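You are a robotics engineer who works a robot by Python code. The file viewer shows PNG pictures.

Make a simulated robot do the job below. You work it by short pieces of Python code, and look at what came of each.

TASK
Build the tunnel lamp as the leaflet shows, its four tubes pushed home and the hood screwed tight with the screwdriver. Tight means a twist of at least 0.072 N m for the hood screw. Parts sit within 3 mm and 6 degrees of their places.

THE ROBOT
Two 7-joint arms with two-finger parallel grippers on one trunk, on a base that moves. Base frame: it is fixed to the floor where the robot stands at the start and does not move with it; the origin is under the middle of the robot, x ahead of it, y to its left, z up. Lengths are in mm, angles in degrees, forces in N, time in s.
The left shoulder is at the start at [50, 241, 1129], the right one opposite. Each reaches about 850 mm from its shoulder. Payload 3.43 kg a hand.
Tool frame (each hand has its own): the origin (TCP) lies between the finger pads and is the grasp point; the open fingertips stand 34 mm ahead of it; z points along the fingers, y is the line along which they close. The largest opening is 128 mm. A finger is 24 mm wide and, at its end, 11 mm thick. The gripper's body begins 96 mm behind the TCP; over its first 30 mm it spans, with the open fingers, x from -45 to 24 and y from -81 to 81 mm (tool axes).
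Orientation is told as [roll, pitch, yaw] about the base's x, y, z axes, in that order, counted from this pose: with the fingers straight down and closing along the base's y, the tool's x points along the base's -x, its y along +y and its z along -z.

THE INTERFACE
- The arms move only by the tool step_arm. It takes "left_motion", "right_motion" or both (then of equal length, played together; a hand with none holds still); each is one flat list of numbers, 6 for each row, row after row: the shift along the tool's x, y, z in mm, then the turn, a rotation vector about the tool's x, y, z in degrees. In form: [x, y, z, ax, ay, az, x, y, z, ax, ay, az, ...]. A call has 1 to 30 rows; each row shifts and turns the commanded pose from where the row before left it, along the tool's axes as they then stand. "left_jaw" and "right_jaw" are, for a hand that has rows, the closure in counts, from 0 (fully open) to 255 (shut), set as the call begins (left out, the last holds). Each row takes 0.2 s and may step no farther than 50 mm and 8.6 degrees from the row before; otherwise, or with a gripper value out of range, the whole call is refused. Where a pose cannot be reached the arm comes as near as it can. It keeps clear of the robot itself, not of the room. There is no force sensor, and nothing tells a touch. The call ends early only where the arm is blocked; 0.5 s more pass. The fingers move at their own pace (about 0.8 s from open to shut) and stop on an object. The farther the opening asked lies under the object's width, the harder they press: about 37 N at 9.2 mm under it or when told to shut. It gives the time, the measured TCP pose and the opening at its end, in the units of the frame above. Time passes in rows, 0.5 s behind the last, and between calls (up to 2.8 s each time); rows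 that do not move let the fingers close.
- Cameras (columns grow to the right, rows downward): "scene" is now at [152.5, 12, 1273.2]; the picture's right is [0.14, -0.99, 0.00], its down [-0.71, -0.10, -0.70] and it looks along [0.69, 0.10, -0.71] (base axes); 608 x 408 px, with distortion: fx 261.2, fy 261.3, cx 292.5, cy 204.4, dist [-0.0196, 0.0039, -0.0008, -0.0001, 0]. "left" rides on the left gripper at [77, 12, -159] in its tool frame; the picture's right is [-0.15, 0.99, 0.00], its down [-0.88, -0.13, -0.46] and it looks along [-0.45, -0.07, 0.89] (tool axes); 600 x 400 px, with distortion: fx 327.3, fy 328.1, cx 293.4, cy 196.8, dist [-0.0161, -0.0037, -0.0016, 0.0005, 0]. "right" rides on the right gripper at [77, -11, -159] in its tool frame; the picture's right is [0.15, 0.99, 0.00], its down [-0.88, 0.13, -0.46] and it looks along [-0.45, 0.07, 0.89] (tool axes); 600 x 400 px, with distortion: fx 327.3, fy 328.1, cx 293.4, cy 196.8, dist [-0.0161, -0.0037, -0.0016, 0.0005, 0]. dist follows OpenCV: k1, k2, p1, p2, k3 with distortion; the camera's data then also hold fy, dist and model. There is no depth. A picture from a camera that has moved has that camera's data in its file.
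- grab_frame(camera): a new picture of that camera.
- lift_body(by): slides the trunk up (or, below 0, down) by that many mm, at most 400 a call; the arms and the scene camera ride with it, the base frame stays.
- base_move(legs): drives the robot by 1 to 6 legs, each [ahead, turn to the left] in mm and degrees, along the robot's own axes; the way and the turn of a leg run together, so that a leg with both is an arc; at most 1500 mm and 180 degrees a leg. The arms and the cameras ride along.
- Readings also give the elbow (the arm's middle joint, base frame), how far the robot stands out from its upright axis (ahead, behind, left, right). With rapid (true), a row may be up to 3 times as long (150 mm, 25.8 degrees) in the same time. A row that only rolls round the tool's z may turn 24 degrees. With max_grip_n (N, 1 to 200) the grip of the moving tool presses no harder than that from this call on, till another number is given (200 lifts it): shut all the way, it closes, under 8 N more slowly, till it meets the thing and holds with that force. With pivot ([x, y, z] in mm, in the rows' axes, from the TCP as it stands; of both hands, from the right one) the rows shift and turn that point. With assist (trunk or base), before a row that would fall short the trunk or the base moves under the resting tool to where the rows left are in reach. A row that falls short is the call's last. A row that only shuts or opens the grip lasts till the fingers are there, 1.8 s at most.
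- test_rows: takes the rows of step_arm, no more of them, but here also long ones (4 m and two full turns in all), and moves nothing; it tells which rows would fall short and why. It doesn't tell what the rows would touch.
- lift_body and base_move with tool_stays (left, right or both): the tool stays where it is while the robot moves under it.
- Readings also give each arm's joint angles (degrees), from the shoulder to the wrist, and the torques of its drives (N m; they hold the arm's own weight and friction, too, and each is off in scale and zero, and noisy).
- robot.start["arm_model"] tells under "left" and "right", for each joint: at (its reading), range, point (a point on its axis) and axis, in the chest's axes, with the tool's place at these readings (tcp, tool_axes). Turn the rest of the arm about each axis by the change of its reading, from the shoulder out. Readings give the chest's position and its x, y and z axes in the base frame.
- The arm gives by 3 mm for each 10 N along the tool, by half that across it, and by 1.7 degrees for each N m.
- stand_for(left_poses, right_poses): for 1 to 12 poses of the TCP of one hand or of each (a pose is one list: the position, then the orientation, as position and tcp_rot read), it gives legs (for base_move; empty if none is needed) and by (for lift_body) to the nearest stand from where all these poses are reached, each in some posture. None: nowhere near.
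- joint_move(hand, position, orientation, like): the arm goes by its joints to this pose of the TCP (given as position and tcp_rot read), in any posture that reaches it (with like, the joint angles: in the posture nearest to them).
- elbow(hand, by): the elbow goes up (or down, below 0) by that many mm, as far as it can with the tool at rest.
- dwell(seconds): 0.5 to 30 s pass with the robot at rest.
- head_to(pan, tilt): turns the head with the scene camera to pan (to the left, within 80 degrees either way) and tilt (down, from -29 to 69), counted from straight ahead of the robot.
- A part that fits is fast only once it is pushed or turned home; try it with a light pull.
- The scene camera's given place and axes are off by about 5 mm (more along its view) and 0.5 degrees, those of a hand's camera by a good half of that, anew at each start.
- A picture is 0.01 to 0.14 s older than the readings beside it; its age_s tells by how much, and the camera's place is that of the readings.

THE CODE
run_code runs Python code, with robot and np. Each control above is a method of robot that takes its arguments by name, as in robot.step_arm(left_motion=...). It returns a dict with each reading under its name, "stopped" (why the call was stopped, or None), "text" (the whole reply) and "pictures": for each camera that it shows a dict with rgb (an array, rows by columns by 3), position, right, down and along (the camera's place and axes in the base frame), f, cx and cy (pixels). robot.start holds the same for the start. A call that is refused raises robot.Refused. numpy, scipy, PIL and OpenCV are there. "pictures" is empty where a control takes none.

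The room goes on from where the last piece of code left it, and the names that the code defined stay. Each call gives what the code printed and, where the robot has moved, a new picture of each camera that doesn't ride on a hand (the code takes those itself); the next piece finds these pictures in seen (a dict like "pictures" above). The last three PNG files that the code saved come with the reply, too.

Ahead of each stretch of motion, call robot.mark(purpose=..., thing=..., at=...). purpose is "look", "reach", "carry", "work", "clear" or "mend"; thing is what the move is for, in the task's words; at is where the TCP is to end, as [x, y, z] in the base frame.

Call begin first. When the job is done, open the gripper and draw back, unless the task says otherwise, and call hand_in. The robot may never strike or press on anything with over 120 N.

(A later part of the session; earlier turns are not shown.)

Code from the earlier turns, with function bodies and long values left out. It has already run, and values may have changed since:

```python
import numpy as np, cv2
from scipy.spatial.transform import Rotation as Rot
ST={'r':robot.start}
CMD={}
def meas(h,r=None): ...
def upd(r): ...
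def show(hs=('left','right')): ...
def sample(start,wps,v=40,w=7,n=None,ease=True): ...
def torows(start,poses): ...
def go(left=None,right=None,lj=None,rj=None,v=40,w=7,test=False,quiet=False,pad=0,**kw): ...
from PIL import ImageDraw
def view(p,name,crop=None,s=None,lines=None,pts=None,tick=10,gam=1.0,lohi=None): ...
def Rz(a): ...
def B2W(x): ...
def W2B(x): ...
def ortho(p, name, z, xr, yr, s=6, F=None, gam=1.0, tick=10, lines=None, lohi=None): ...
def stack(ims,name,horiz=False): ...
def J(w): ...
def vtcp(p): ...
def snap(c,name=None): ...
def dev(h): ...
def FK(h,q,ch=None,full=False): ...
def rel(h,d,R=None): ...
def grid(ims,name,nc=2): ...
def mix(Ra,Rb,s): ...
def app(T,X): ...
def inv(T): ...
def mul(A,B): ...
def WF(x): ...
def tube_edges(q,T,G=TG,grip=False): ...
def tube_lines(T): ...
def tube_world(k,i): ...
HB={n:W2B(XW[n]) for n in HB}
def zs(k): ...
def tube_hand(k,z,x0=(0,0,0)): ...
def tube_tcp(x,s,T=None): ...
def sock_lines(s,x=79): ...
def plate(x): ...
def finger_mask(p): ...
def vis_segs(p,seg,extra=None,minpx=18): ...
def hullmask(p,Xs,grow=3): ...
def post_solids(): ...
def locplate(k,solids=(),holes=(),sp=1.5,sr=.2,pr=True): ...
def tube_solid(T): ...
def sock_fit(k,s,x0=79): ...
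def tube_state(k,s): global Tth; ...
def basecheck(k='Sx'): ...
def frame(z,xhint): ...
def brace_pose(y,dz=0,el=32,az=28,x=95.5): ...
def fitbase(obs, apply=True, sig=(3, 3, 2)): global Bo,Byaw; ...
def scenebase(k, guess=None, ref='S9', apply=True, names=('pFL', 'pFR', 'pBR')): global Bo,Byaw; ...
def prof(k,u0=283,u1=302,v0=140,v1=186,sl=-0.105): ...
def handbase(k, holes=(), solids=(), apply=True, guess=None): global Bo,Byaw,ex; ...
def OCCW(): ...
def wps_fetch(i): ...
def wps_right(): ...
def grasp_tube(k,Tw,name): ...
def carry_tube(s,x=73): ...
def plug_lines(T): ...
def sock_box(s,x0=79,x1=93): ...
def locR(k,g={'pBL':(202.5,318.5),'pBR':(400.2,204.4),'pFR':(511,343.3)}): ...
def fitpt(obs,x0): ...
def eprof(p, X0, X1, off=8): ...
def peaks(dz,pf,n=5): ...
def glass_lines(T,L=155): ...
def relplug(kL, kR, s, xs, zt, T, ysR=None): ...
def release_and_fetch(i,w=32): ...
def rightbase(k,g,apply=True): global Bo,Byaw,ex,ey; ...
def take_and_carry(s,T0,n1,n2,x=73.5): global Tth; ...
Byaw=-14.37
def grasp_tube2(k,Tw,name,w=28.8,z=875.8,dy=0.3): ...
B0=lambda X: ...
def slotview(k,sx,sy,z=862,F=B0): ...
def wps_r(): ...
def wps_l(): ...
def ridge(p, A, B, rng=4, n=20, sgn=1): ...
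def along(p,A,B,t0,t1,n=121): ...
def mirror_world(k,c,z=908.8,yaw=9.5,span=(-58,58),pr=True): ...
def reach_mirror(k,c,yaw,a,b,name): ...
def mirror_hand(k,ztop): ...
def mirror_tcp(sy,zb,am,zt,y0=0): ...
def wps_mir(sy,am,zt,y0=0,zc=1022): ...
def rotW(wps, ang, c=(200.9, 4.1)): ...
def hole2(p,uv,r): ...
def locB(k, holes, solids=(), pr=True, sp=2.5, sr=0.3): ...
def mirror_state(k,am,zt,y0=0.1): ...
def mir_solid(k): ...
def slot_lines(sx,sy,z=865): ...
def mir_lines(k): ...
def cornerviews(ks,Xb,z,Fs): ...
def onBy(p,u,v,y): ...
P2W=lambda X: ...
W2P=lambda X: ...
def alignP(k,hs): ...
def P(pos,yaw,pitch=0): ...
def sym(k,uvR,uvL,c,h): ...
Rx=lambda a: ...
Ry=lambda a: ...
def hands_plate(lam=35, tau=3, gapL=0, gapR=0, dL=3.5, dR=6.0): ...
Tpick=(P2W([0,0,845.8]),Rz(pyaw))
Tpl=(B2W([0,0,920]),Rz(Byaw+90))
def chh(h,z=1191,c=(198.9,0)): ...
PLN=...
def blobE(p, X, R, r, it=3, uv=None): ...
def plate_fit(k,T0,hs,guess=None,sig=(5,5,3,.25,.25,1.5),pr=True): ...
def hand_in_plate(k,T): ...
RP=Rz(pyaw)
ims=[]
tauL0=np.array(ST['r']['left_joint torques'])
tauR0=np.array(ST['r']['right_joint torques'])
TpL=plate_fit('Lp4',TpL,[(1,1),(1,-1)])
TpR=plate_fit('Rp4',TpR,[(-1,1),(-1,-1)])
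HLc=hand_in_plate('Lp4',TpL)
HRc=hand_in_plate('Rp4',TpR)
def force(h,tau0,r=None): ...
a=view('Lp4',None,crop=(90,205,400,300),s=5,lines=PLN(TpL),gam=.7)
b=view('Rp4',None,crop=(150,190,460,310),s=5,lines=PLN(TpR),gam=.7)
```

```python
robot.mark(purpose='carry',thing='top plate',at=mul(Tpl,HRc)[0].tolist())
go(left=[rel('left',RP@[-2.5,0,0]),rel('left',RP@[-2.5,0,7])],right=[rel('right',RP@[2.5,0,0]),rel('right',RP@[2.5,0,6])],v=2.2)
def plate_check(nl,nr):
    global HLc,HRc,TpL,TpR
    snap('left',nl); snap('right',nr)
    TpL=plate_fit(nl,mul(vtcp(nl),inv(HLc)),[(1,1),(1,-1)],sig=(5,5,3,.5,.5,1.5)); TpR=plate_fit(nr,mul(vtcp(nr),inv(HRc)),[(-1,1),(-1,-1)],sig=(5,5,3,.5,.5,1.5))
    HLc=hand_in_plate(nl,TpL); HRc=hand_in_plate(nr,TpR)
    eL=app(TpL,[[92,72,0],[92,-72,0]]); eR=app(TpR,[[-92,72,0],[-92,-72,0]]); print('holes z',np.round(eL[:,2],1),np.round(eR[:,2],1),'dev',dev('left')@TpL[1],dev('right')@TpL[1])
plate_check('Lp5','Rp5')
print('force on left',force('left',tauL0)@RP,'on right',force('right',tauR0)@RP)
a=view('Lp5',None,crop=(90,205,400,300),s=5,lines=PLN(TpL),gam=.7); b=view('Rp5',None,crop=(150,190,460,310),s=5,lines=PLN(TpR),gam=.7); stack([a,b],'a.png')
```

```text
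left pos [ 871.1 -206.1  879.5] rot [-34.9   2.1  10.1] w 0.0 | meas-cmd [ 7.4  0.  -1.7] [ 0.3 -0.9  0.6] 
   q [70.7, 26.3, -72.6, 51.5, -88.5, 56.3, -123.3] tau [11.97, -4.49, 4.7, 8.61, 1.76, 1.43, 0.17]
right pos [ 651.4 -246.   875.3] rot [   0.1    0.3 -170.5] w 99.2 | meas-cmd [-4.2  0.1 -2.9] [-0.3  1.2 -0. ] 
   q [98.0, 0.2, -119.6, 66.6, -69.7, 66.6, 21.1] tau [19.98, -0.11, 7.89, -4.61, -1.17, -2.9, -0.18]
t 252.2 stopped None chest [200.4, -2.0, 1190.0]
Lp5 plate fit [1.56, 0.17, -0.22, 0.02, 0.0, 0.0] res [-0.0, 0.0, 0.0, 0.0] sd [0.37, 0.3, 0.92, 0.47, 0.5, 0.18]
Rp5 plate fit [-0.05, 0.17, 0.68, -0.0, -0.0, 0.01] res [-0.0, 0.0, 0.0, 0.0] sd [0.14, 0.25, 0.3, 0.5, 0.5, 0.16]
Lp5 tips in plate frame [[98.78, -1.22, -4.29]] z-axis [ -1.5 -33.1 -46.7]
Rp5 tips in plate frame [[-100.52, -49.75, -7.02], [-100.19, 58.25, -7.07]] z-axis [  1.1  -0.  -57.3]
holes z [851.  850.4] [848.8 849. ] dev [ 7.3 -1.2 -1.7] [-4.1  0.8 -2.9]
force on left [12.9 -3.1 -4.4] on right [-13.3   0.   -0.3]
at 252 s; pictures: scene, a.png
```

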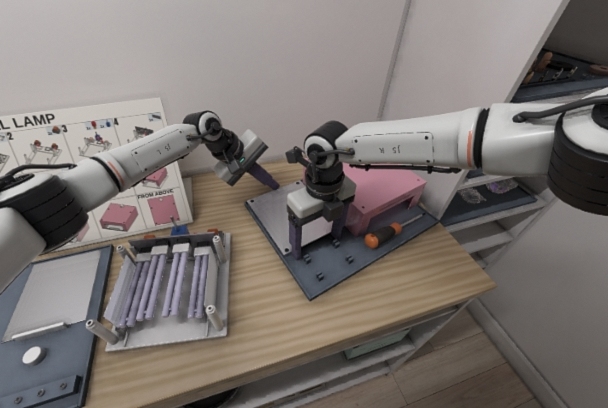

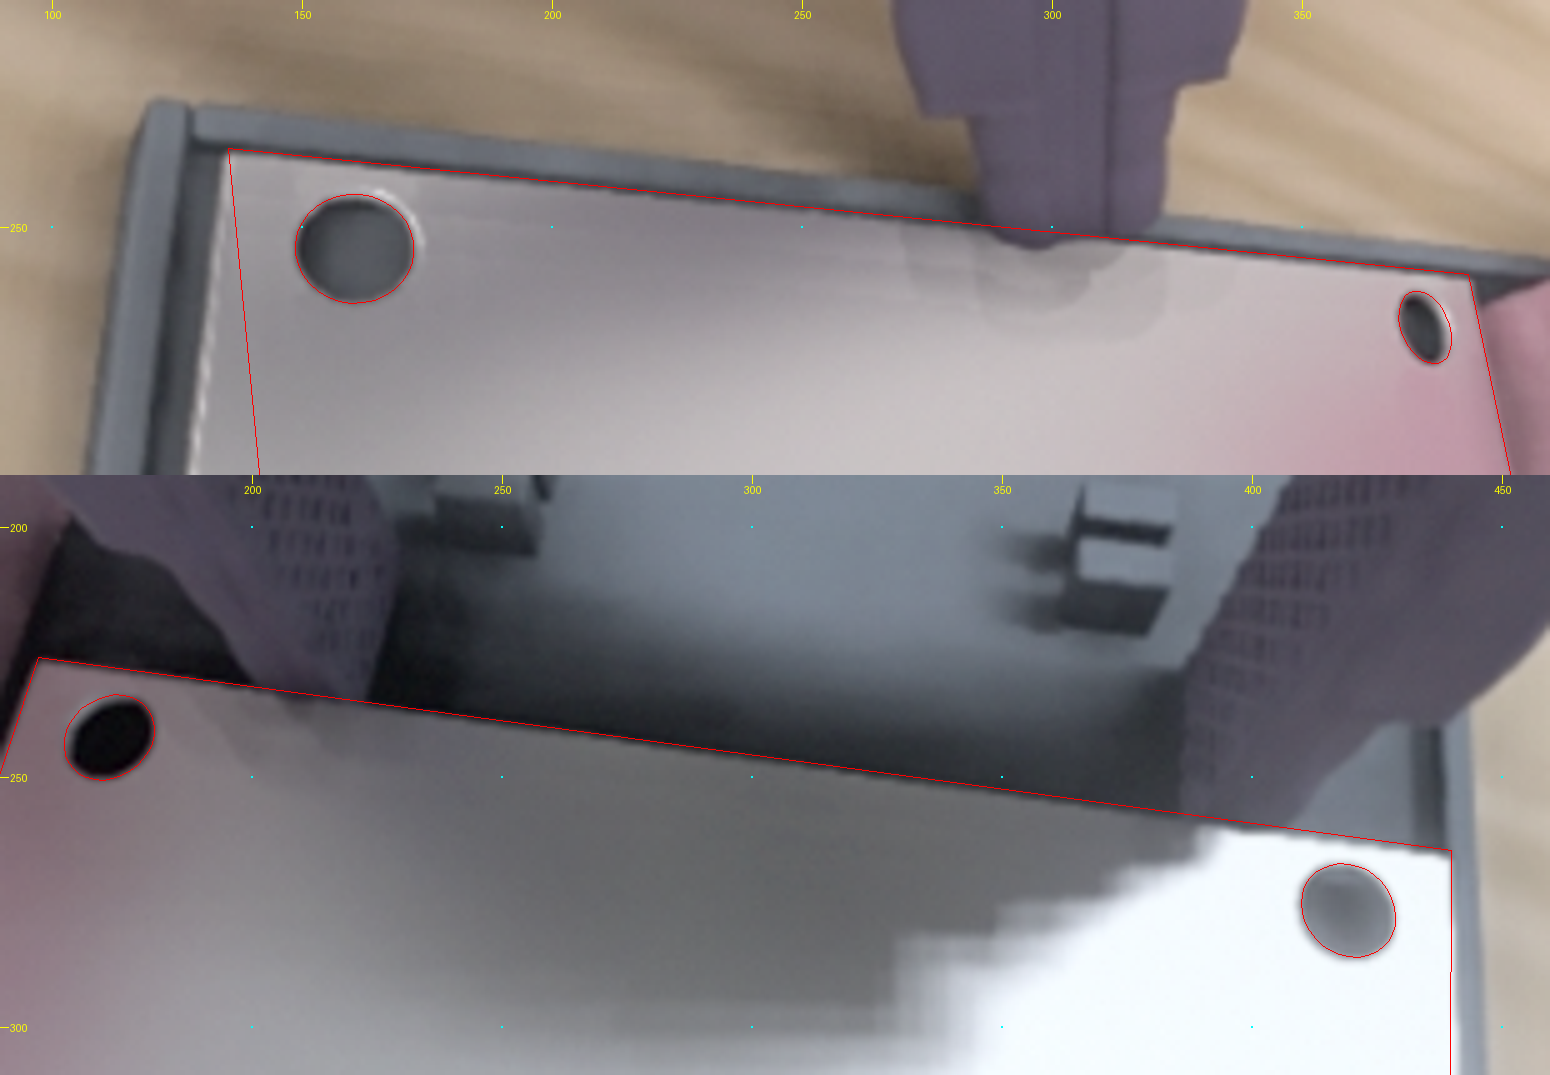

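```python
robot.mark(purpose='mend',thing='top plate',at=rel('left',RP@[10,0,-12])[0].tolist())
Wl=[rel('left',RP@[9,0,-1]),rel('left',RP@[11,0,-6.5]),rel('left',RP@[18.5,0,-7]),rel('left',RP@[18.5,0,-12])]
Wr=[rel('right',RP@[9,0,-1]),rel('right',RP@[8,0,-6]),rel('right',RP@[5,0,-6]),rel('right',RP@[5,0,-6.01])]
def go2(Wl,Wr,ns,quiet=False,**kw):
    # both hands through paired waypoints, ns rows for each leg
    PS={}
    for h,W in (('left',Wl),('right',Wr)):
        a=CMD[h]; PS[h]=[]
        for b,n in zip(W,ns):
            PS[h]+=[(a[0]+(b[0]-a[0])*(i+1)/n,mix(a[1],b[1],(i+1)/n)) for i in range(n)]; a=b
    return play2(PS['left'],PS['right'],quiet,**kw)
def play2(pl,pr,quiet=False,test=False,**kw):
    if test:
        k=max(1,int(np.ceil(len(pl)/30))); idx=list(range(len(pl)-1,-1,-k))[::-1]
        r=robot.test_rows(left_motion=torows(CMD['left'],[pl[i] for i in idx]),right_motion=torows(CMD['right'],[pr[i] for i in idx])); print(len(pl),r['text']); return r
    for i in range(0,len(pl),30):
        r=upd(robot.step_arm(left_motion=torows(CMD['left'],pl[i:i+30]),right_motion=torows(CMD['right'],pr[i:i+30]),**kw))
        CMD['left']=pl[i:i+30][-1]; CMD['right']=pr[i:i+30][-1]
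        if r['stopped']: print('STOPPED',r['text']); break
    if not quiet: show()
    return r
go2(Wl,Wr,[3,2,2,2])
plate_check('Lp6','Rp6')
a=view('Lp6',None,crop=(90,205,400,300),s=5,lines=PLN(TpL),gam=.7); b=view('Rp6',None,crop=(150,190,460,310),s=5,lines=PLN(TpR),gam=.7); stack([a,b],'a.png')
```

```text
left pos [ 881.3 -205.1  872.7] rot [-35.4   3.1   9.3] w 0.0 | meas-cmd [-0.7 -2.   3.5] [-0.4  0.  -0.2] 
   q [70.8, 23.0, -70.8, 42.8, -85.3, 57.7, -130.6] tau [10.55, 0.27, 2.89, 1.72, -0.07, -0.05, -0.01]
right pos [ 659.7 -244.4  872.7] rot [   0.1    1.4 -170.5] w 99.2 | meas-cmd [-0.8  0.8  0.5] [-0.1  0.1 -0. ] 
   q [97.1, -0.9, -119.5, 64.6, -70.2, 65.8, 20.7] tau [16.1, 0.96, 5.03, -0.91, -0.09, -0.11, -0.11]
t 254.1 stopped None chest [199.7, -1.6, 1190.0]
Lp6 plate fit [-0.5, -0.25, 0.14, -0.01, -0.0, 0.16] res [0.0, -0.0, -0.0, 0.0] sd [0.35, 0.32, 0.93, 0.47, 0.5, 0.18]
Rp6 plate fit [0.24, -0.2, 7.18, -0.07, 0.0, -0.29] res [-0.03, -0.0, 0.03, 0.01] sd [0.14, 0.25, 0.28, 0.5, 0.5, 0.16]
Lp6 tips in plate frame [[99.32, -1.07, -4.42]] z-axis [ -1.5 -33.1 -46.8]
Rp6 tips in plate frame [[-100.51, -49.52, -14.26], [-100.73, 58.48, -14.19]] z-axis [  1.1   0.  -57.3]
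holes z [842.6 843.2] [853.7 854.3] dev [-1.1 -1.9  3.5] [-0.7  1.   0.5]
at 254 s; pictures: scene, a.png
```

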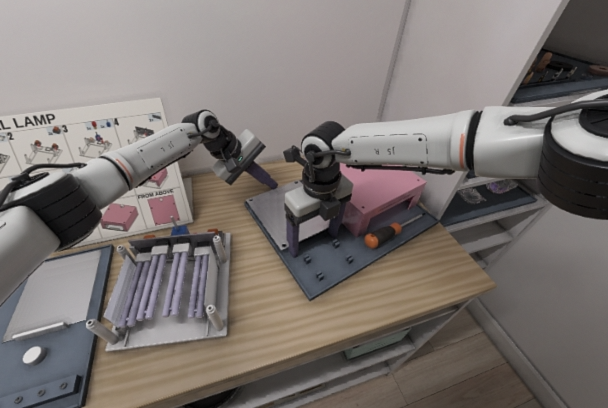

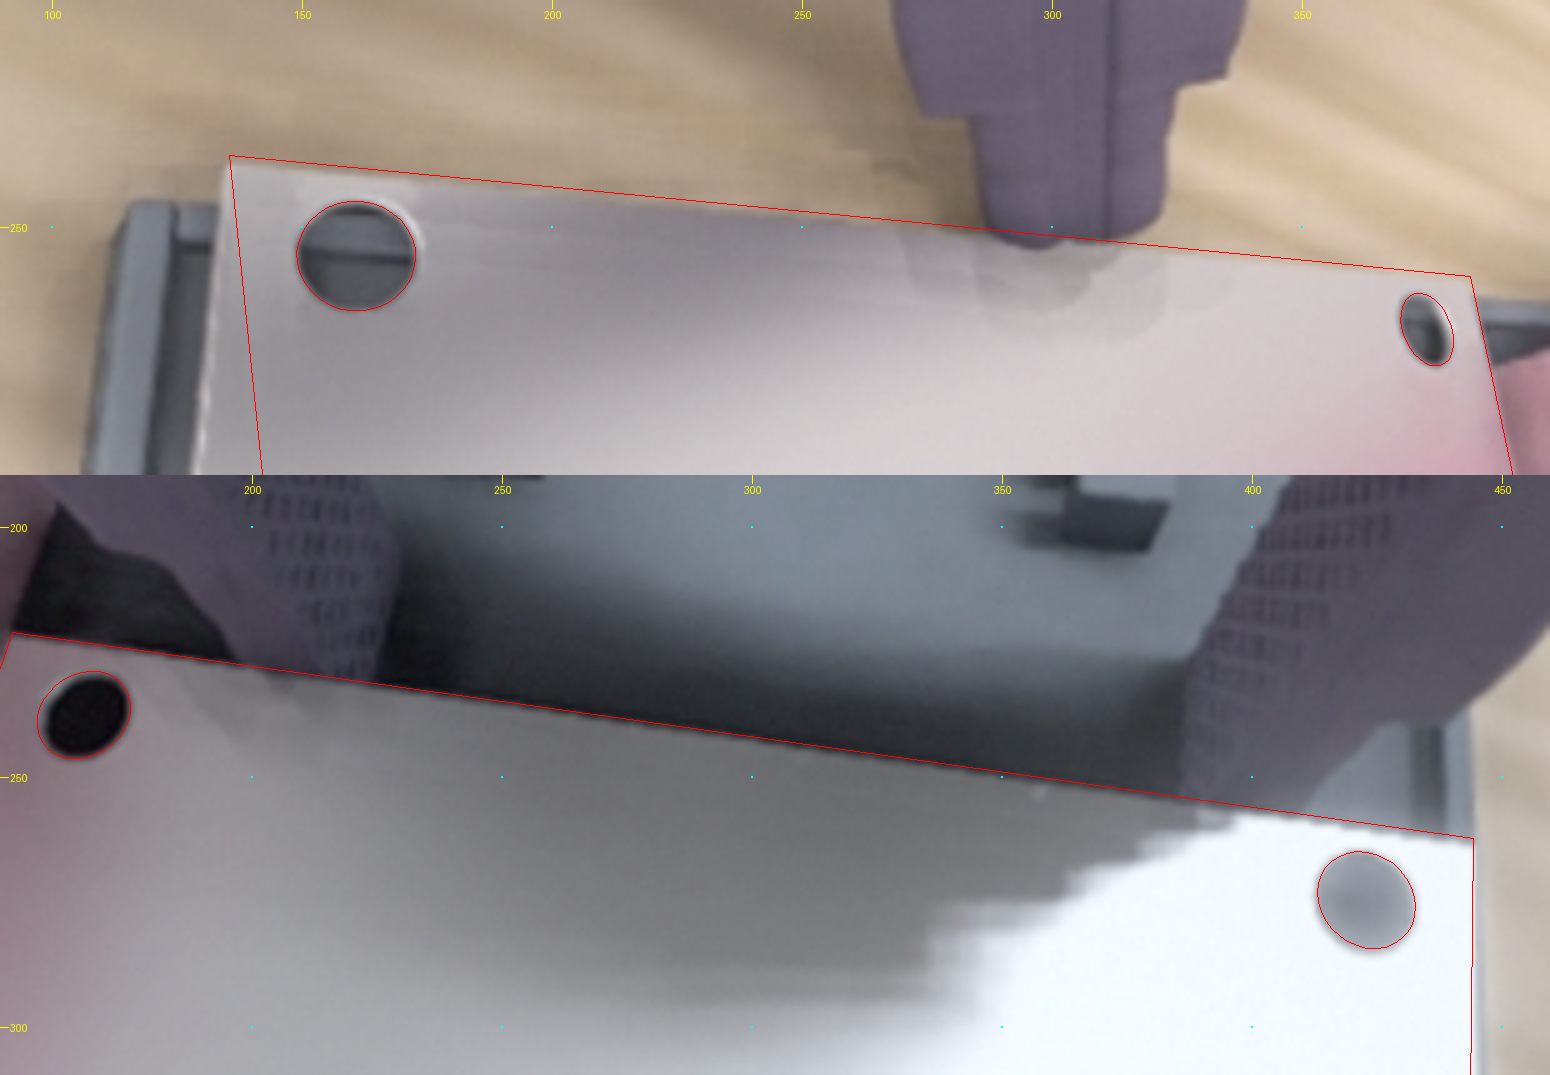

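```python
go2([rel('left',RP@[2,0,2]),rel('left',RP@[5,0,2]),rel('left',RP@[5,0,0.5])],[rel('right',RP@[-1,0,0]),rel('right',RP@[-1.5,0,0]),rel('right',RP@[-1.5,0,0.01])],[1,2,1])
plate_check('Lp7','Rp7')
a=view('Lp7',None,crop=(90,205,400,300),s=5,lines=PLN(TpL),gam=.7); b=view('Rp7',None,crop=(150,190,460,310),s=5,lines=PLN(TpR),gam=.7); stack([a,b],'a.png')
```

```text
left pos [ 885.8 -204.3  872.6] rot [-35.5   3.5   9.3] w 0.0 | meas-cmd [-1.1 -2.   2.9] [-0.6  0.4 -0.2] 
   q [71.0, 22.0, -70.3, 40.1, -84.6, 58.2, -132.7] tau [10.89, 2.54, 2.23, 0.99, -0.45, 0.08, -0.01]
right pos [ 659.9 -246.   873.5] rot [   0.     1.4 -170.5] w 99.2 | meas-cmd [ 0.9 -0.5  1.3] [-0.   0.1 -0. ] 
   q [97.2, -0.6, -119.5, 64.8, -70.2, 65.7, 20.6] tau [16.28, 0.52, 5.0, -1.63, -0.11, 0.04, -0.07]
t 255.7 stopped None chest [199.1, 0.7, 1189.1]
Lp7 plate fit [-0.19, -0.38, 0.07, -0.01, -0.0, 0.07] res [-0.0, -0.0, -0.0, 0.0] sd [0.34, 0.32, 0.93, 0.47, 0.5, 0.17]
Rp7 plate fit [-3.75, 1.38, -10.32, 0.11, 0.0, 0.79] res [0.05, 0.01, -0.06, -0.02] sd [0.14, 0.25, 0.3, 0.5, 0.5, 0.17]
Lp7 tips in plate frame [[99.57, -0.73, -4.48]] z-axis [ -1.6 -33.1 -46.8]
Rp7 tips in plate frame [[-97.69, -51.45, -3.87], [-96.41, 56.54, -4.0]] z-axis [  1.1  -0.1 -57.3]
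holes z [843.7 844.7] [844.7 844.7] dev [-1.5 -1.9  2.9] [ 0.8 -0.6  1.3]
at 256 s; pictures: scene, a.png
```

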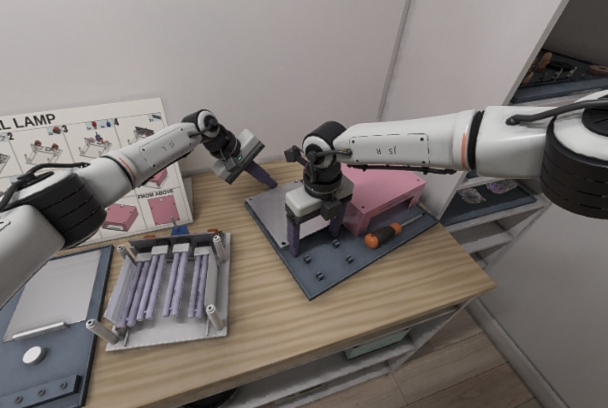

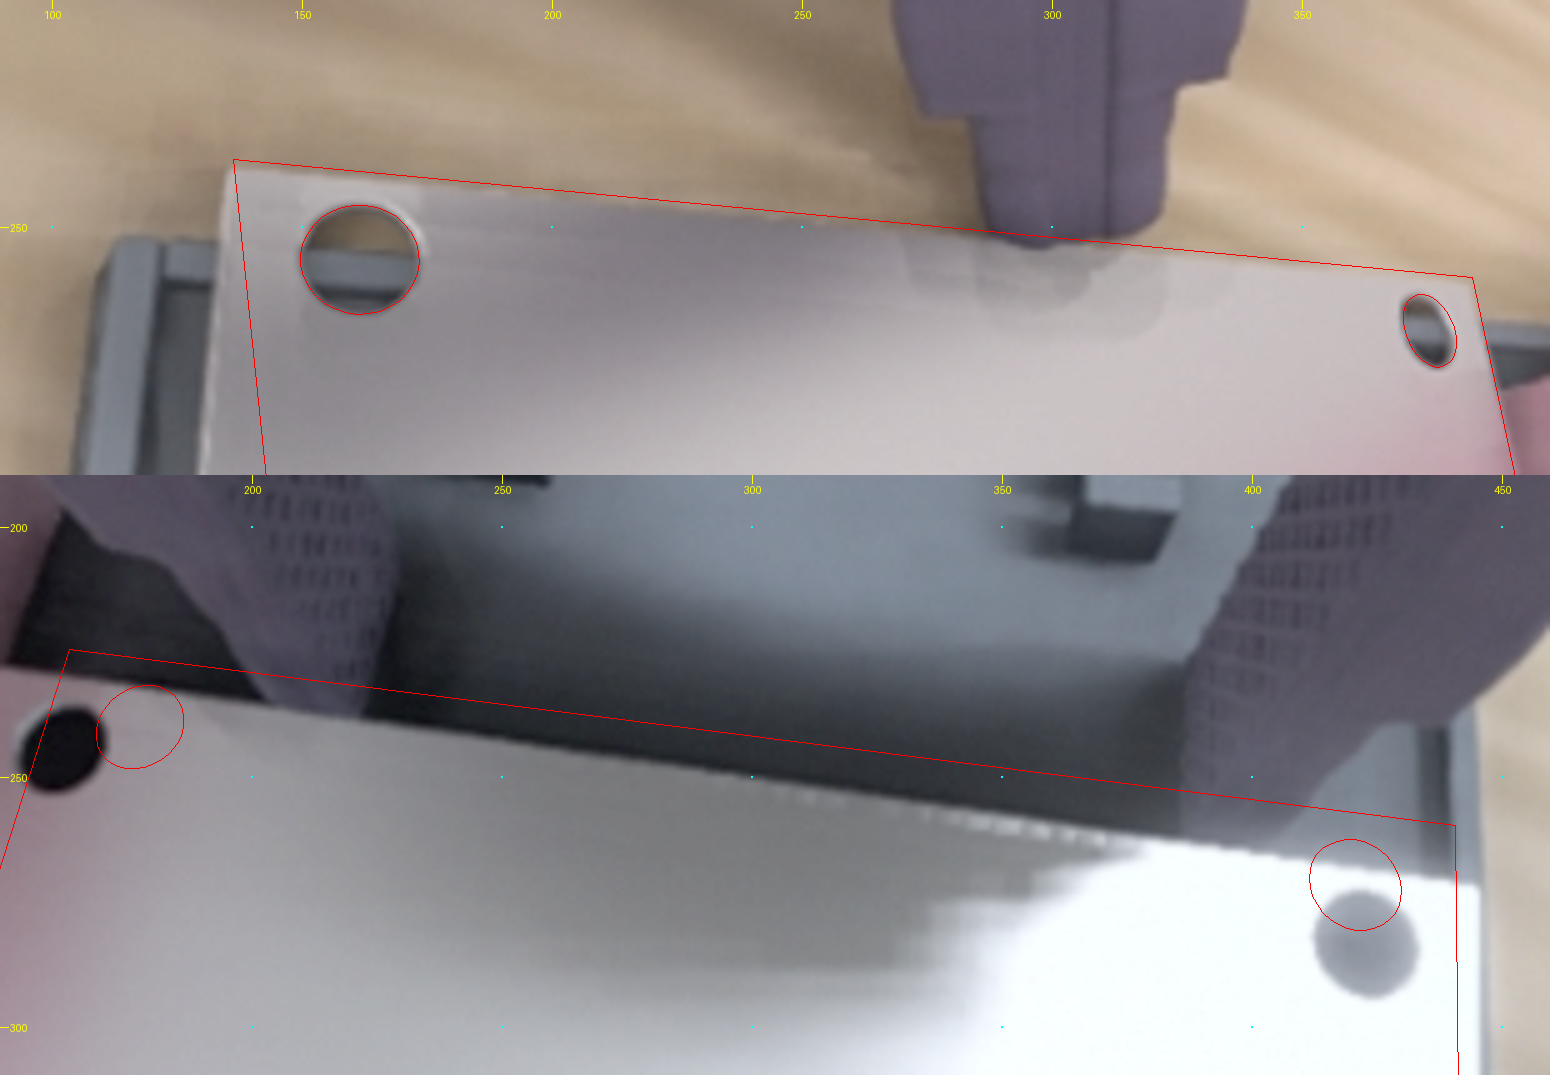

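```python
go(left=[rel('left',RP@[0,0,13])+(4,),rel('left',RP@[5,0,12])+(3,)],quiet=True)
snap('left','Lp8'); snap('right','Rp8')
TpL=plate_fit('Lp8',mul(Tpick,(np.array([17.,0,1]),np.eye(3))),[(1,1),(1,-1)]); HLc=hand_in_plate('Lp8',TpL)
TpR=plate_fit('Rp8',mul(Tpick,(np.array([18.,0,1]),np.eye(3))),[(-1,1),(-1,-1)]); HRc=hand_in_plate('Rp8',TpR); show()
a=view('Lp8',None,crop=(90,205,400,300),s=5,lines=PLN(TpL),gam=.7); b=view('Rp8',None,crop=(150,190,460,310),s=5,lines=PLN(TpR),gam=.7); stack([a,b],'a.png')
```

```text
Lp8 plate fit [-0.26, 0.0, 1.28, -0.02, 0.0, -0.01] res [0.0, 0.0, -0.01, 0.0] sd [0.2, 0.2, 0.56, 0.25, 0.25, 0.11]
Lp8 tips in plate frame [[105.01, -0.52, -1.19]] z-axis [ -2.5 -32.9 -46.8]
Rp8 plate fit [-1.0, -1.32, 0.71, -0.0, -0.0, 0.28] res [-0.0, 0.0, 0.0, 0.0] sd [0.12, 0.15, 0.27, 0.25, 0.25, 0.1]
Rp8 tips in plate frame [[-105.3, -48.48, -7.33], [-104.88, 59.52, -7.36]] z-axis [  1.4  -0.  -57.3]
left pos [ 893.3 -202.8  880.7] rot [-35.    3.1   9.4] w 0.0 | meas-cmd [ 1.5 -1.4 -1. ] [-0.   0.1 -0.1] 
   q [72.1, 21.6, -70.3, 39.0, -84.7, 59.3, -132.9] tau [14.5, 1.51, 4.49, 3.18, 0.27, -0.4, 0.1]
right pos [ 660.4 -246.1  873.1] rot [   0.     1.4 -170.5] w 99.2 | meas-cmd [ 1.4 -0.6  0.9] [-0.   0.1 -0. ] 
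   q [97.2, -0.6, -119.5, 64.9, -70.2, 65.7, 20.6] tau [16.36, 0.86, 5.0, -1.14, 0.01, 0.01, -0.07]
t 257.8 stopped None chest [199.7, -0.3, 1190.1]
at 258 s; pictures: scene, a.png
```

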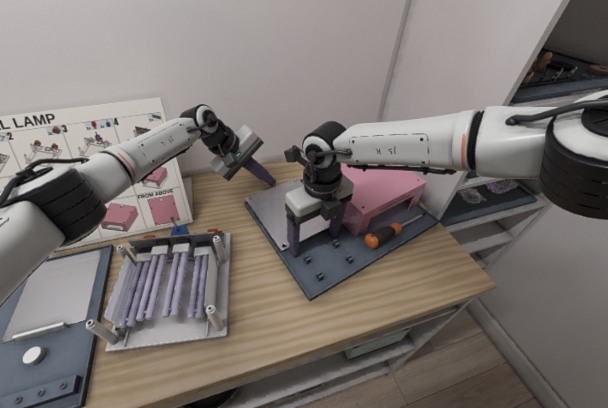

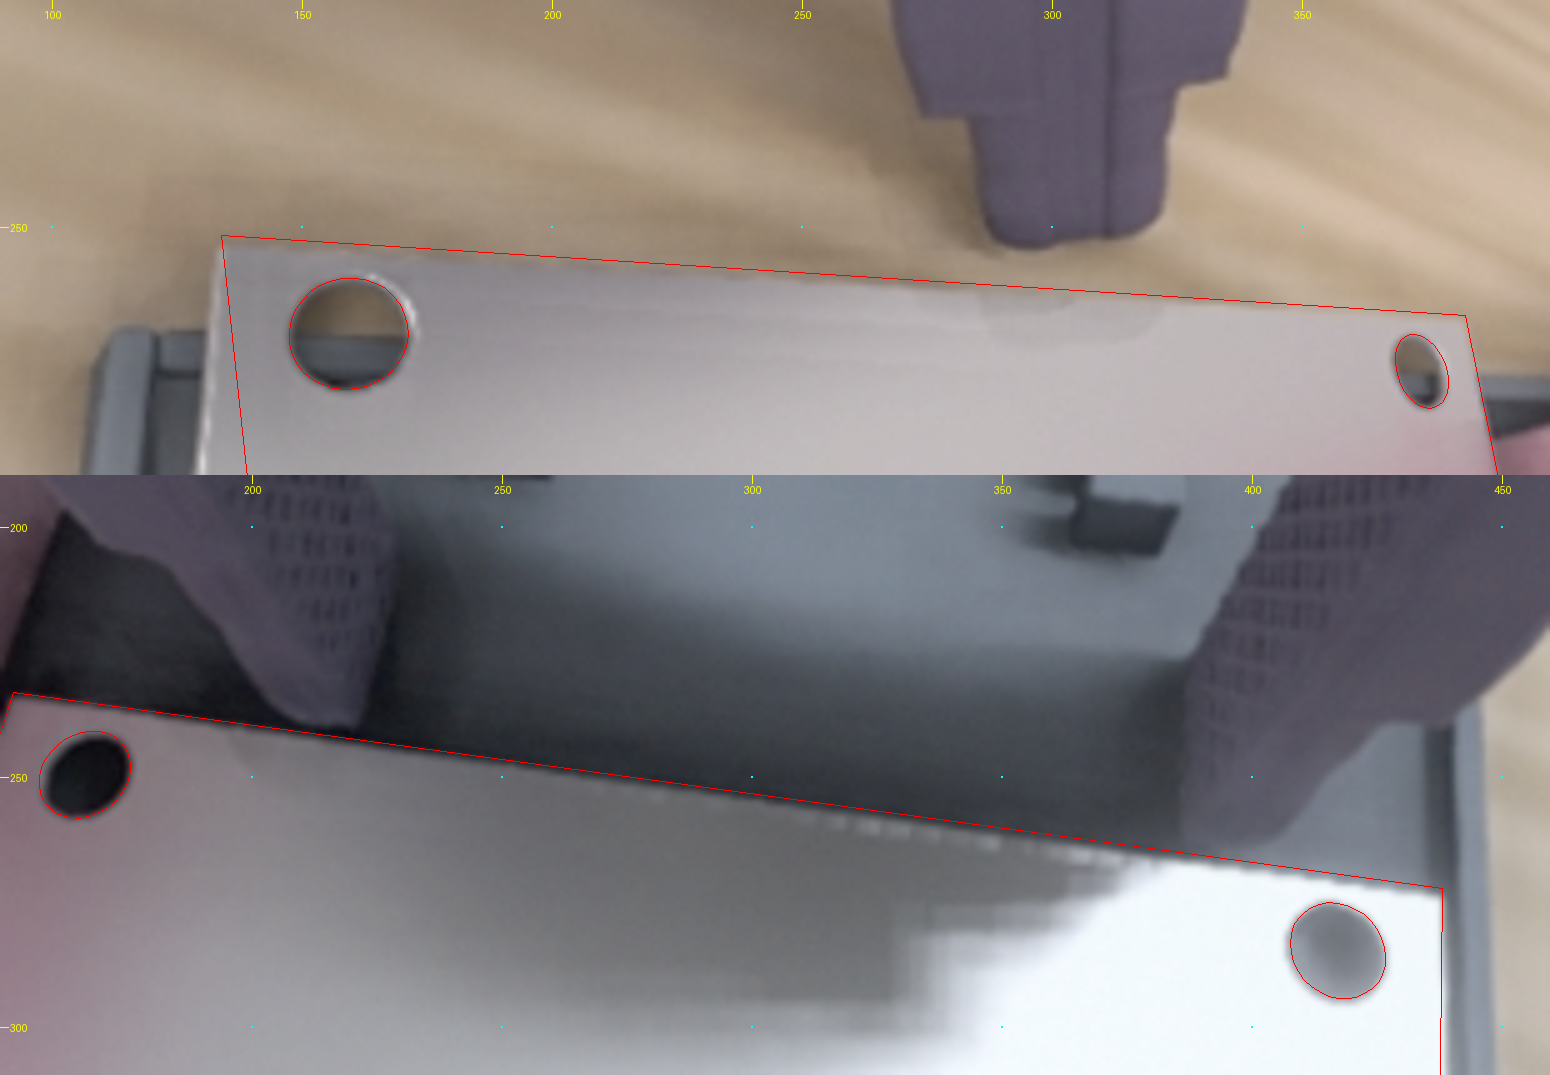

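```python
robot.mark(purpose='carry',thing='top plate',at=mul(Tpl,HRc)[0].tolist())
Wl=[rel('left',RP@[-0.5,1,-11.5]),rel('left',RP@[-4,1,-11.5]),rel('left',RP@[-13,1,-11.5]),rel('left',RP@[-13,1,-2.5])]
Wr=[rel('right',RP@[1,0,0]),rel('right',RP@[4.3,0,0]),rel('right',RP@[11,0,0]),rel('right',RP@[11,0,9])]
go2(Wl,Wr,[3,2,3,3])
HLc=(HLc[0]+[-4.5,0,-9],HLc[1]); HRc=(HRc[0]+[4.6,0,0],HRc[1])
plate_check('Lp9','Rp9')
print('force on left',force('left',tauL0)@RP,'on right',force('right',tauR0)@RP)
a=view('Lp9',None,crop=(90,205,400,300),s=5,lines=PLN(TpL),gam=.7); b=view('Rp9',None,crop=(150,190,460,310),s=5,lines=PLN(TpR),gam=.7); stack([a,b],'a.png')
```

```text
left pos [ 886.2 -199.7  877.3] rot [-35.1   2.1  10.3] w 0.0 | meas-cmd [ 7.3  2.9 -1.9] [ 0.1 -0.9  0.8] 
   q [71.1, 24.6, -71.5, 45.7, -86.9, 57.1, -127.9] tau [12.18, -4.7, 4.17, 8.74, 1.74, 1.92, 0.1]
right pos [ 664.6 -243.   878.7] rot [   0.     0.3 -170.5] w 99.2 | meas-cmd [-5.3  0.7 -2.5] [-0.2  1.2 -0. ] 
   q [96.8, -2.4, -118.6, 61.1, -68.9, 68.6, 18.8] tau [20.46, 0.22, 8.04, -3.51, -1.2, -3.12, -0.12]
t 260.3 stopped None chest [199.7, -0.3, 1190.1]
Lp9 plate fit [0.72, -0.83, 1.37, -0.03, 0.0, -0.87] res [0.0, 0.01, -0.01, -0.0] sd [0.38, 0.32, 0.92, 0.47, 0.5, 0.17]
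Rp9 plate fit [-0.21, 0.03, 0.82, -0.01, 0.0, -0.03] res [-0.0, -0.0, 0.0, 0.0] sd [0.14, 0.25, 0.3, 0.5, 0.5, 0.16]
Lp9 tips in plate frame [[99.92, 0.55, -11.56]] z-axis [ -2.  -32.9 -46.8]
Rp9 tips in plate frame [[-100.45, -48.55, -8.16], [-100.1, 59.45, -8.17]] z-axis [  1.4  -0.  -57.3]
holes z [856.1 856.3] [853.4 853.2] dev [ 7.7  1.7 -2. ] [-5.1  1.5 -2.4]
force on left [14.1 -3.9 -4.9] on right [-11.9  -0.4  -2.2]
at 260 s; pictures: scene, a.png
```

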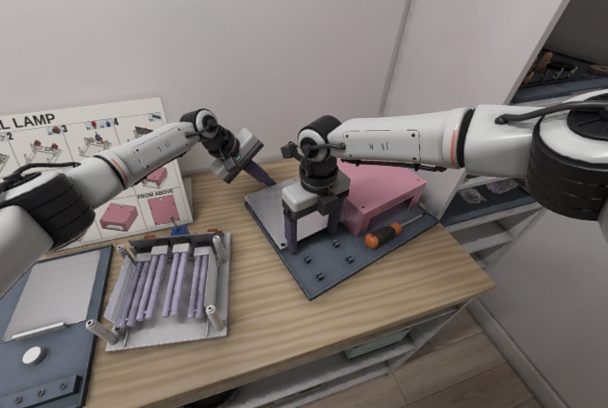

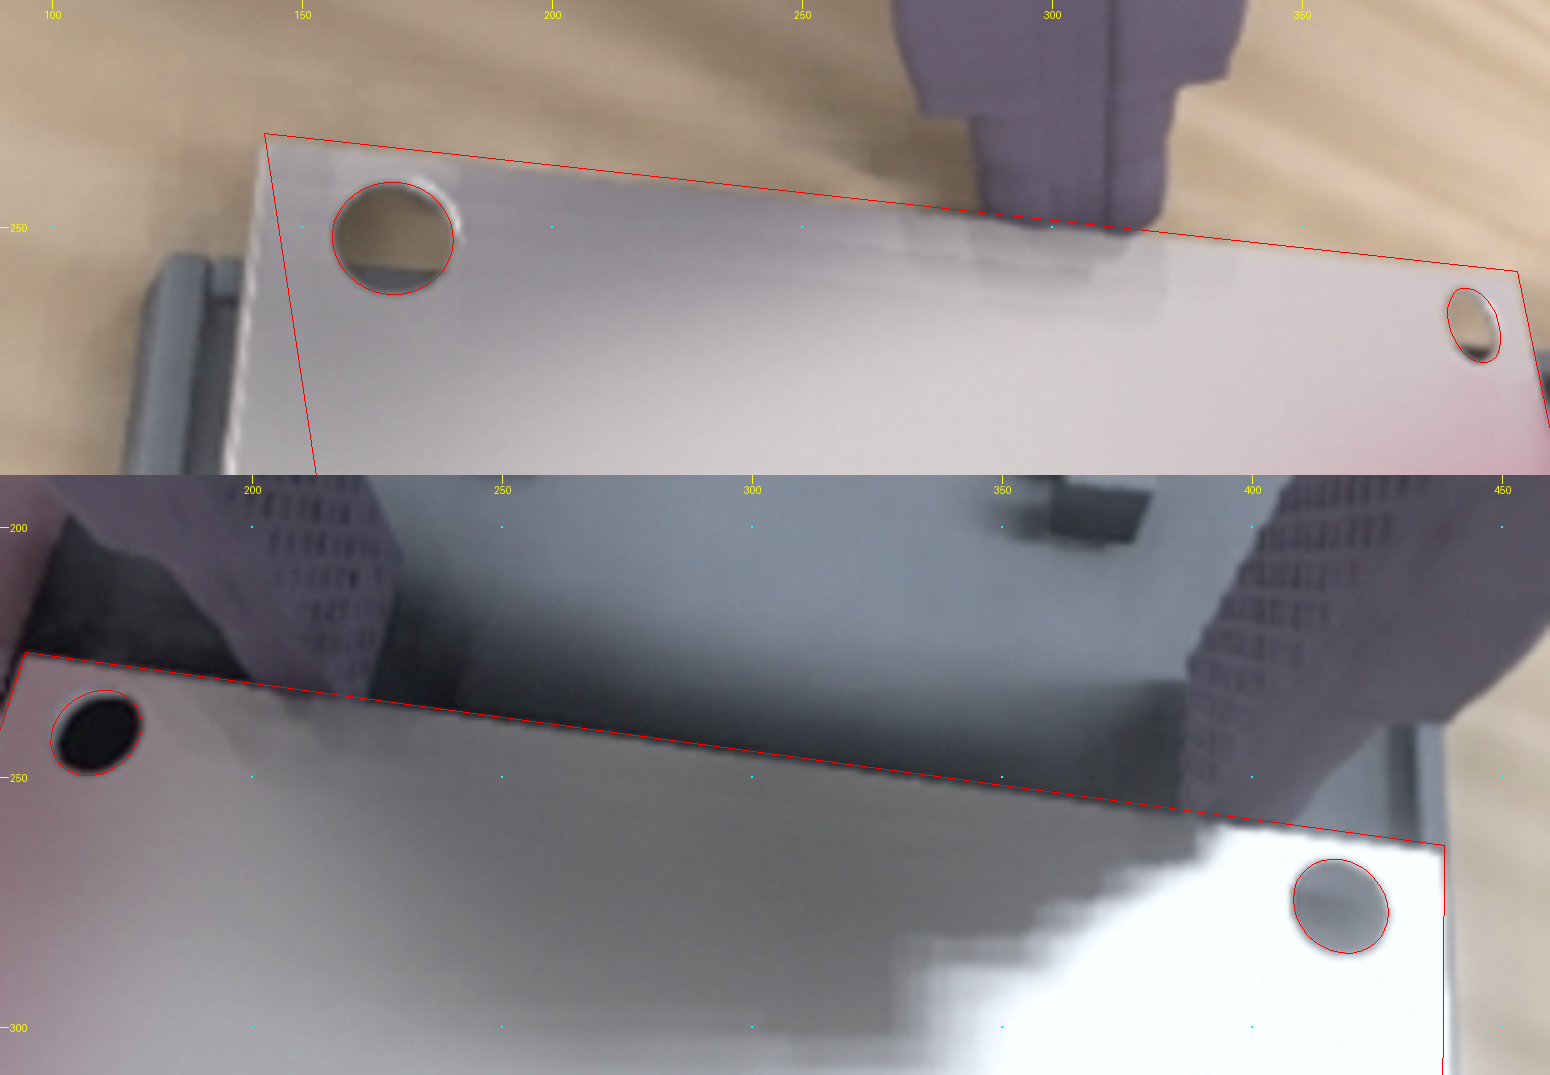

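```python
def probe():
    import re
    o=[]
    for h,row in (('left',[-200,0,0,0,0,0]),('left',[-203,0,0,0,0,0]),('right',[300,0,0,0,0,0]),('right',[303,0,0,0,0,0])):
        t=robot.test_rows(**{h+'_motion':row})['text']; m=re.search(r'short by ([\d.]+) mm and ([\d.]+)',t); o.append(m.groups() if m else t)
    print(o)
probe()
def chestT(r=None):
    r=r or ST['r']; return (np.array(r['chest position'],float),np.array(r['chest axes'],float).T)
def ride(fn):
    # run a base or trunk move, carrying the commanded poses along
    d={h:mul(inv(meas(h)),CMD[h]) for h in CMD}; r=upd(fn())
    for h in CMD: CMD[h]=mul(meas(h),d[h])
    print(r['robot x, y, heading'],r['stopped'],'chest',r['chest position']); return r
c0=chestT(); C0={h:mul(inv(c0),CMD[h]) for h in CMD}
r=ride(lambda:robot.base_move(legs=[[0,1.0]]))
probe()
plate_check('Lp10','Rp10'); show()
print('force on left',force('left',tauL0)@RP,'on right',force('right',tauR0)@RP)
```

```text
[('158.0', '0.0'), ('161.0', '0.0'), ('242.0', '0.0'), ('245.0', '0.0')]
[200.2, -1.3, -28.4] None chest [199.8, -0.3, 1190.1]
[('158.0', '0.0'), ('161.0', '0.0'), ('243.0', '0.0'), ('246.0', '0.0')]
Lp10 plate fit [0.02, 0.07, 0.14, -0.01, -0.0, 0.06] res [0.0, -0.0, -0.0, 0.0] sd [0.38, 0.32, 0.92, 0.47, 0.5, 0.17]
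Rp10 plate fit [-0.02, -0.03, 0.07, -0.0, 0.0, -0.04] res [-0.0, -0.0, 0.0, 0.0] sd [0.15, 0.24, 0.3, 0.5, 0.5, 0.16]
Lp10 tips in plate frame [[99.88, 0.48, -11.7]] z-axis [ -2.1 -32.9 -46.8]
Rp10 tips in plate frame [[-100.39, -48.52, -8.22], [-100.11, 59.48, -8.23]] z-axis [  1.4  -0.  -57.3]
holes z [855.1 855.1] [854.9 854.9] dev [ 7.7  1.7 -2. ] [-5.1  1.5 -2.4]
left pos [ 889.2 -187.2  877.9] rot [-35.2   2.1  11.3] w 0.0 | meas-cmd [ 7.3  3.  -1.9] [ 0.1 -0.9  0.8] 
   q [71.1, 24.6, -71.5, 45.7, -86.9, 57.1, -128.0] tau [12.49, -5.21, 4.44, 8.53, 1.76, 1.89, 0.08]
right pos [ 668.9 -234.6  878.8] rot [   0.     0.1 -169.5] w 99.2 | meas-cmd [-5.3  0.6 -2.5] [-0.2  1.2 -0. ] 
   q [96.9, -2.5, -118.6, 61.1, -68.9, 68.6, 18.8] tau [20.47, 0.25, 7.49, -3.96, -1.23, -3.12, -0.08]
t 261.4 stopped None chest [199.8, -0.3, 1190.1]
force on left [13.7 -2.5 -4.7] on right [-12.5   0.1  -1.4]
at 261 s; pictures: scene
```

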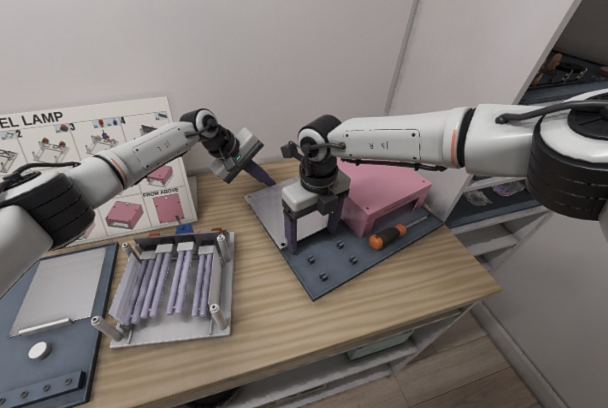

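```python
def plate_now():
    X=np.array([[92,72,0],[92,-72,0],[-92,72,0],[-92,-72,0.]]); Y=np.r_[app(TpL,X[:2]),app(TpR,X[2:])]
    R=Rot.align_vectors(Y-Y.mean(0),X)[0].as_matrix(); return (Y.mean(0),R)
Tc=plate_now(); print(Tc[0],Rot.from_matrix(Tc[1]).as_euler('xyz',degrees=True))
HK={h:mul(inv(Tc),CMD[h]) for h in CMD}
def carry2(T0,W,v=22,w=3.5,test=False,**kw):
    Ps=sample(T0,W,v,w); return play2([mul(T,HK['left']) for T in Ps],[mul(T,HK['right']) for T in Ps],test=test,**kw)
TURN=30
Tabove=(Tpl[0]+[0,0,36],Tpl[1]); Tpre=rotW([Tabove],TURN,c=(200,0))[0]; print(Tpre[0])
W1=[(Tc[0]+[0,3,30],Tc[1],12),(np.r_[(Tc[0]*.65+Tpre[0]*.35)[:2],942],mix(Tc[1],Tpre[1],.3)),Tpre]
carry2(Tc,W1+[(Tpre[0]-[0,0,38],Tpre[1])],test=True)
```

```text
[ 780.3 -218.7  855. ] [-0.  -0.  10.7]
[ 617.8 -161.   956. ]
17 every row is in reach
at 261 s; pictures: scene
```

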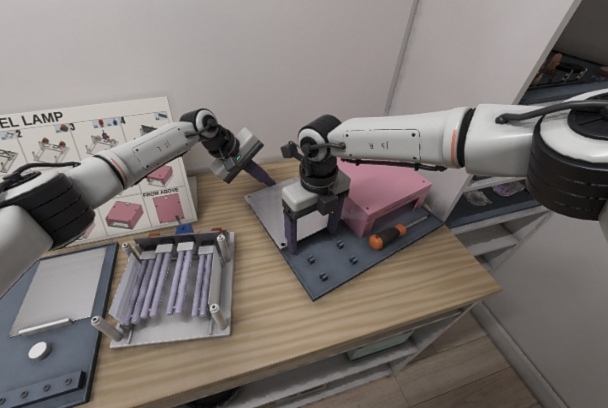

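```python
carry2(Tc,W1,v=20,w=3.2); Tc=Tpre
plate_check('Lp11','Rp11')
a=view('Lp11',None,s=1.5); b=view('Rp11',None,s=1.5); stack([a,b],'a.png',horiz=True)
```

```text
left pos [691.2 -75.2 978.5] rot [-34.9   1.9  46.5] w 0.0 | meas-cmd [ 6.4  4.2 -2.2] [ 1.  -0.7  1. ] 
   q [73.7, 56.4, -75.8, 130.5, -125.4, 76.1, -29.8] tau [8.69, -4.28, 6.46, 6.65, 0.84, -3.33, 0.02]
right pos [ 538.5 -239.6  981.2] rot [  -0.2    0.2 -134.9] w 99.2 | meas-cmd [-1.8 -4.3 -1.1] [-0.6  0.9 -0.4] 
   q [113.6, 19.1, -112.3, 103.3, -70.4, 71.9, 2.8] tau [14.18, -1.4, 10.54, -2.33, -0.23, -3.31, -0.15]
t 265.1 stopped None chest [199.8, -0.4, 1190.4]
Lp11 plate fit [0.01, -0.04, -0.37, 0.04, -0.0, -0.52] res [-0.0, 0.0, 0.0, -0.0] sd [0.49, 0.1, 0.92, 0.47, 0.5, 0.18]
Rp11 plate fit [-0.22, 0.34, 1.17, -0.0, -0.0, 0.14] res [-0.01, 0.0, 0.01, 0.0] sd [0.22, 0.18, 0.29, 0.5, 0.5, 0.16]
Lp11 tips in plate frame [[99.91, 0.58, -11.33]] z-axis [ -1.8 -33.  -46.8]
Rp11 tips in plate frame [[-100.58, -48.9, -9.39], [-100.03, 59.1, -9.39]] z-axis [  1.4  -0.  -57.3]
holes z [955.7 955.4] [957.8 957.2] dev [ 7.4 -1.6 -2.3] [-4.4 -1.8 -1.1]
at 265 s; pictures: scene, a.png
```

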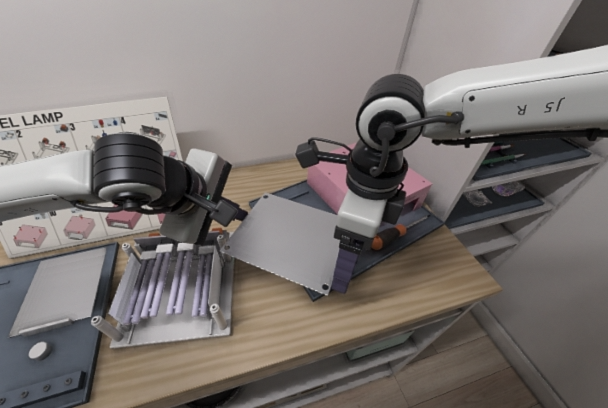

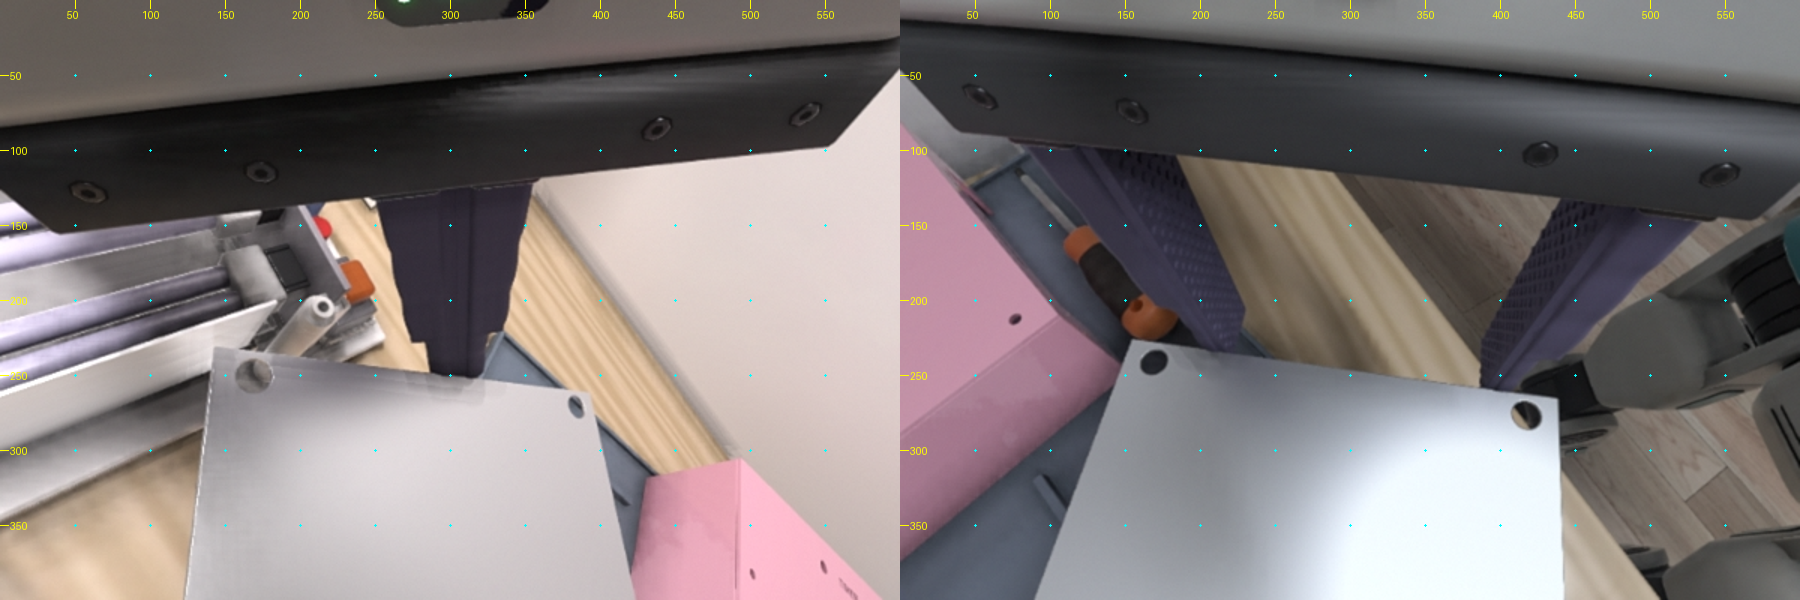

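```python
r=ride(lambda:robot.base_move(legs=[[0,TURN]])); show()
plate_check('Lp12','Rp12'); snap('scene','S19')
Tn=plate_now(); print(W2B(Tn[0]),Rot.from_matrix(Rz(-Byaw-90)@Tn[1]).as_euler('xyz',degrees=True))
view('Lp12','a.png',s=2.4,pts=B2W(list(HB.values()))); view('Rp12','b.png',s=2.4,pts=B2W(list(HB.values())))
```

```text
[202.2, 1.1, 1.1] None chest [199.9, -0.6, 1190.4]
left pos [664.7 178.9 979.3] rot [-34.9   1.9  76.2] w 0.0 | meas-cmd [ 3.5  6.8 -2.2] [ 1.2 -0.1  1. ] 
   q [73.6, 56.4, -75.8, 130.4, -125.4, 76.0, -29.9] tau [8.56, -4.5, 6.4, 6.27, 0.67, -3.34, 0.16]
right pos [611.1 -39.9 980.4] rot [   0.1    0.3 -105.1] w 99.2 | meas-cmd [ 0.6 -4.7 -1.1] [-1.   0.5 -0.4] 
   q [113.7, 19.1, -112.3, 103.6, -70.7, 71.7, 3.3] tau [15.03, -1.22, 10.92, -1.05, -0.19, -3.42, -0.27]
t 267.0 stopped None chest [199.9, -0.6, 1190.4]
Lp12 plate fit [0.31, 0.16, -0.67, 0.05, -0.0, -0.19] res [-0.0, 0.0, 0.01, -0.0] sd [0.44, 0.24, 0.92, 0.47, 0.5, 0.18]
Rp12 plate fit [0.43, -0.19, -1.03, -0.0, 0.0, -0.27] res [0.01, -0.0, -0.01, 0.0] sd [0.26, 0.12, 0.3, 0.5, 0.5, 0.16]
Lp12 tips in plate frame [[99.69, 0.86, -10.66]] z-axis [ -1.7 -33.  -46.8]
Rp12 tips in plate frame [[-100.3, -48.48, -8.36], [-100.26, 59.52, -8.36]] z-axis [  1.4   0.  -57.3]
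holes z [954.3 953.7] [956.1 956.6] dev [ 7.4 -1.6 -2.3] [-4.4 -1.8 -1.1]
[  3.9  -1.8 955.2] [ 0.   0.7 -0.6]
a.png crop (0, 0) scale 2.4
b.png crop (0, 0) scale 2.4
at 267 s; pictures: scene, a.png, b.png
```

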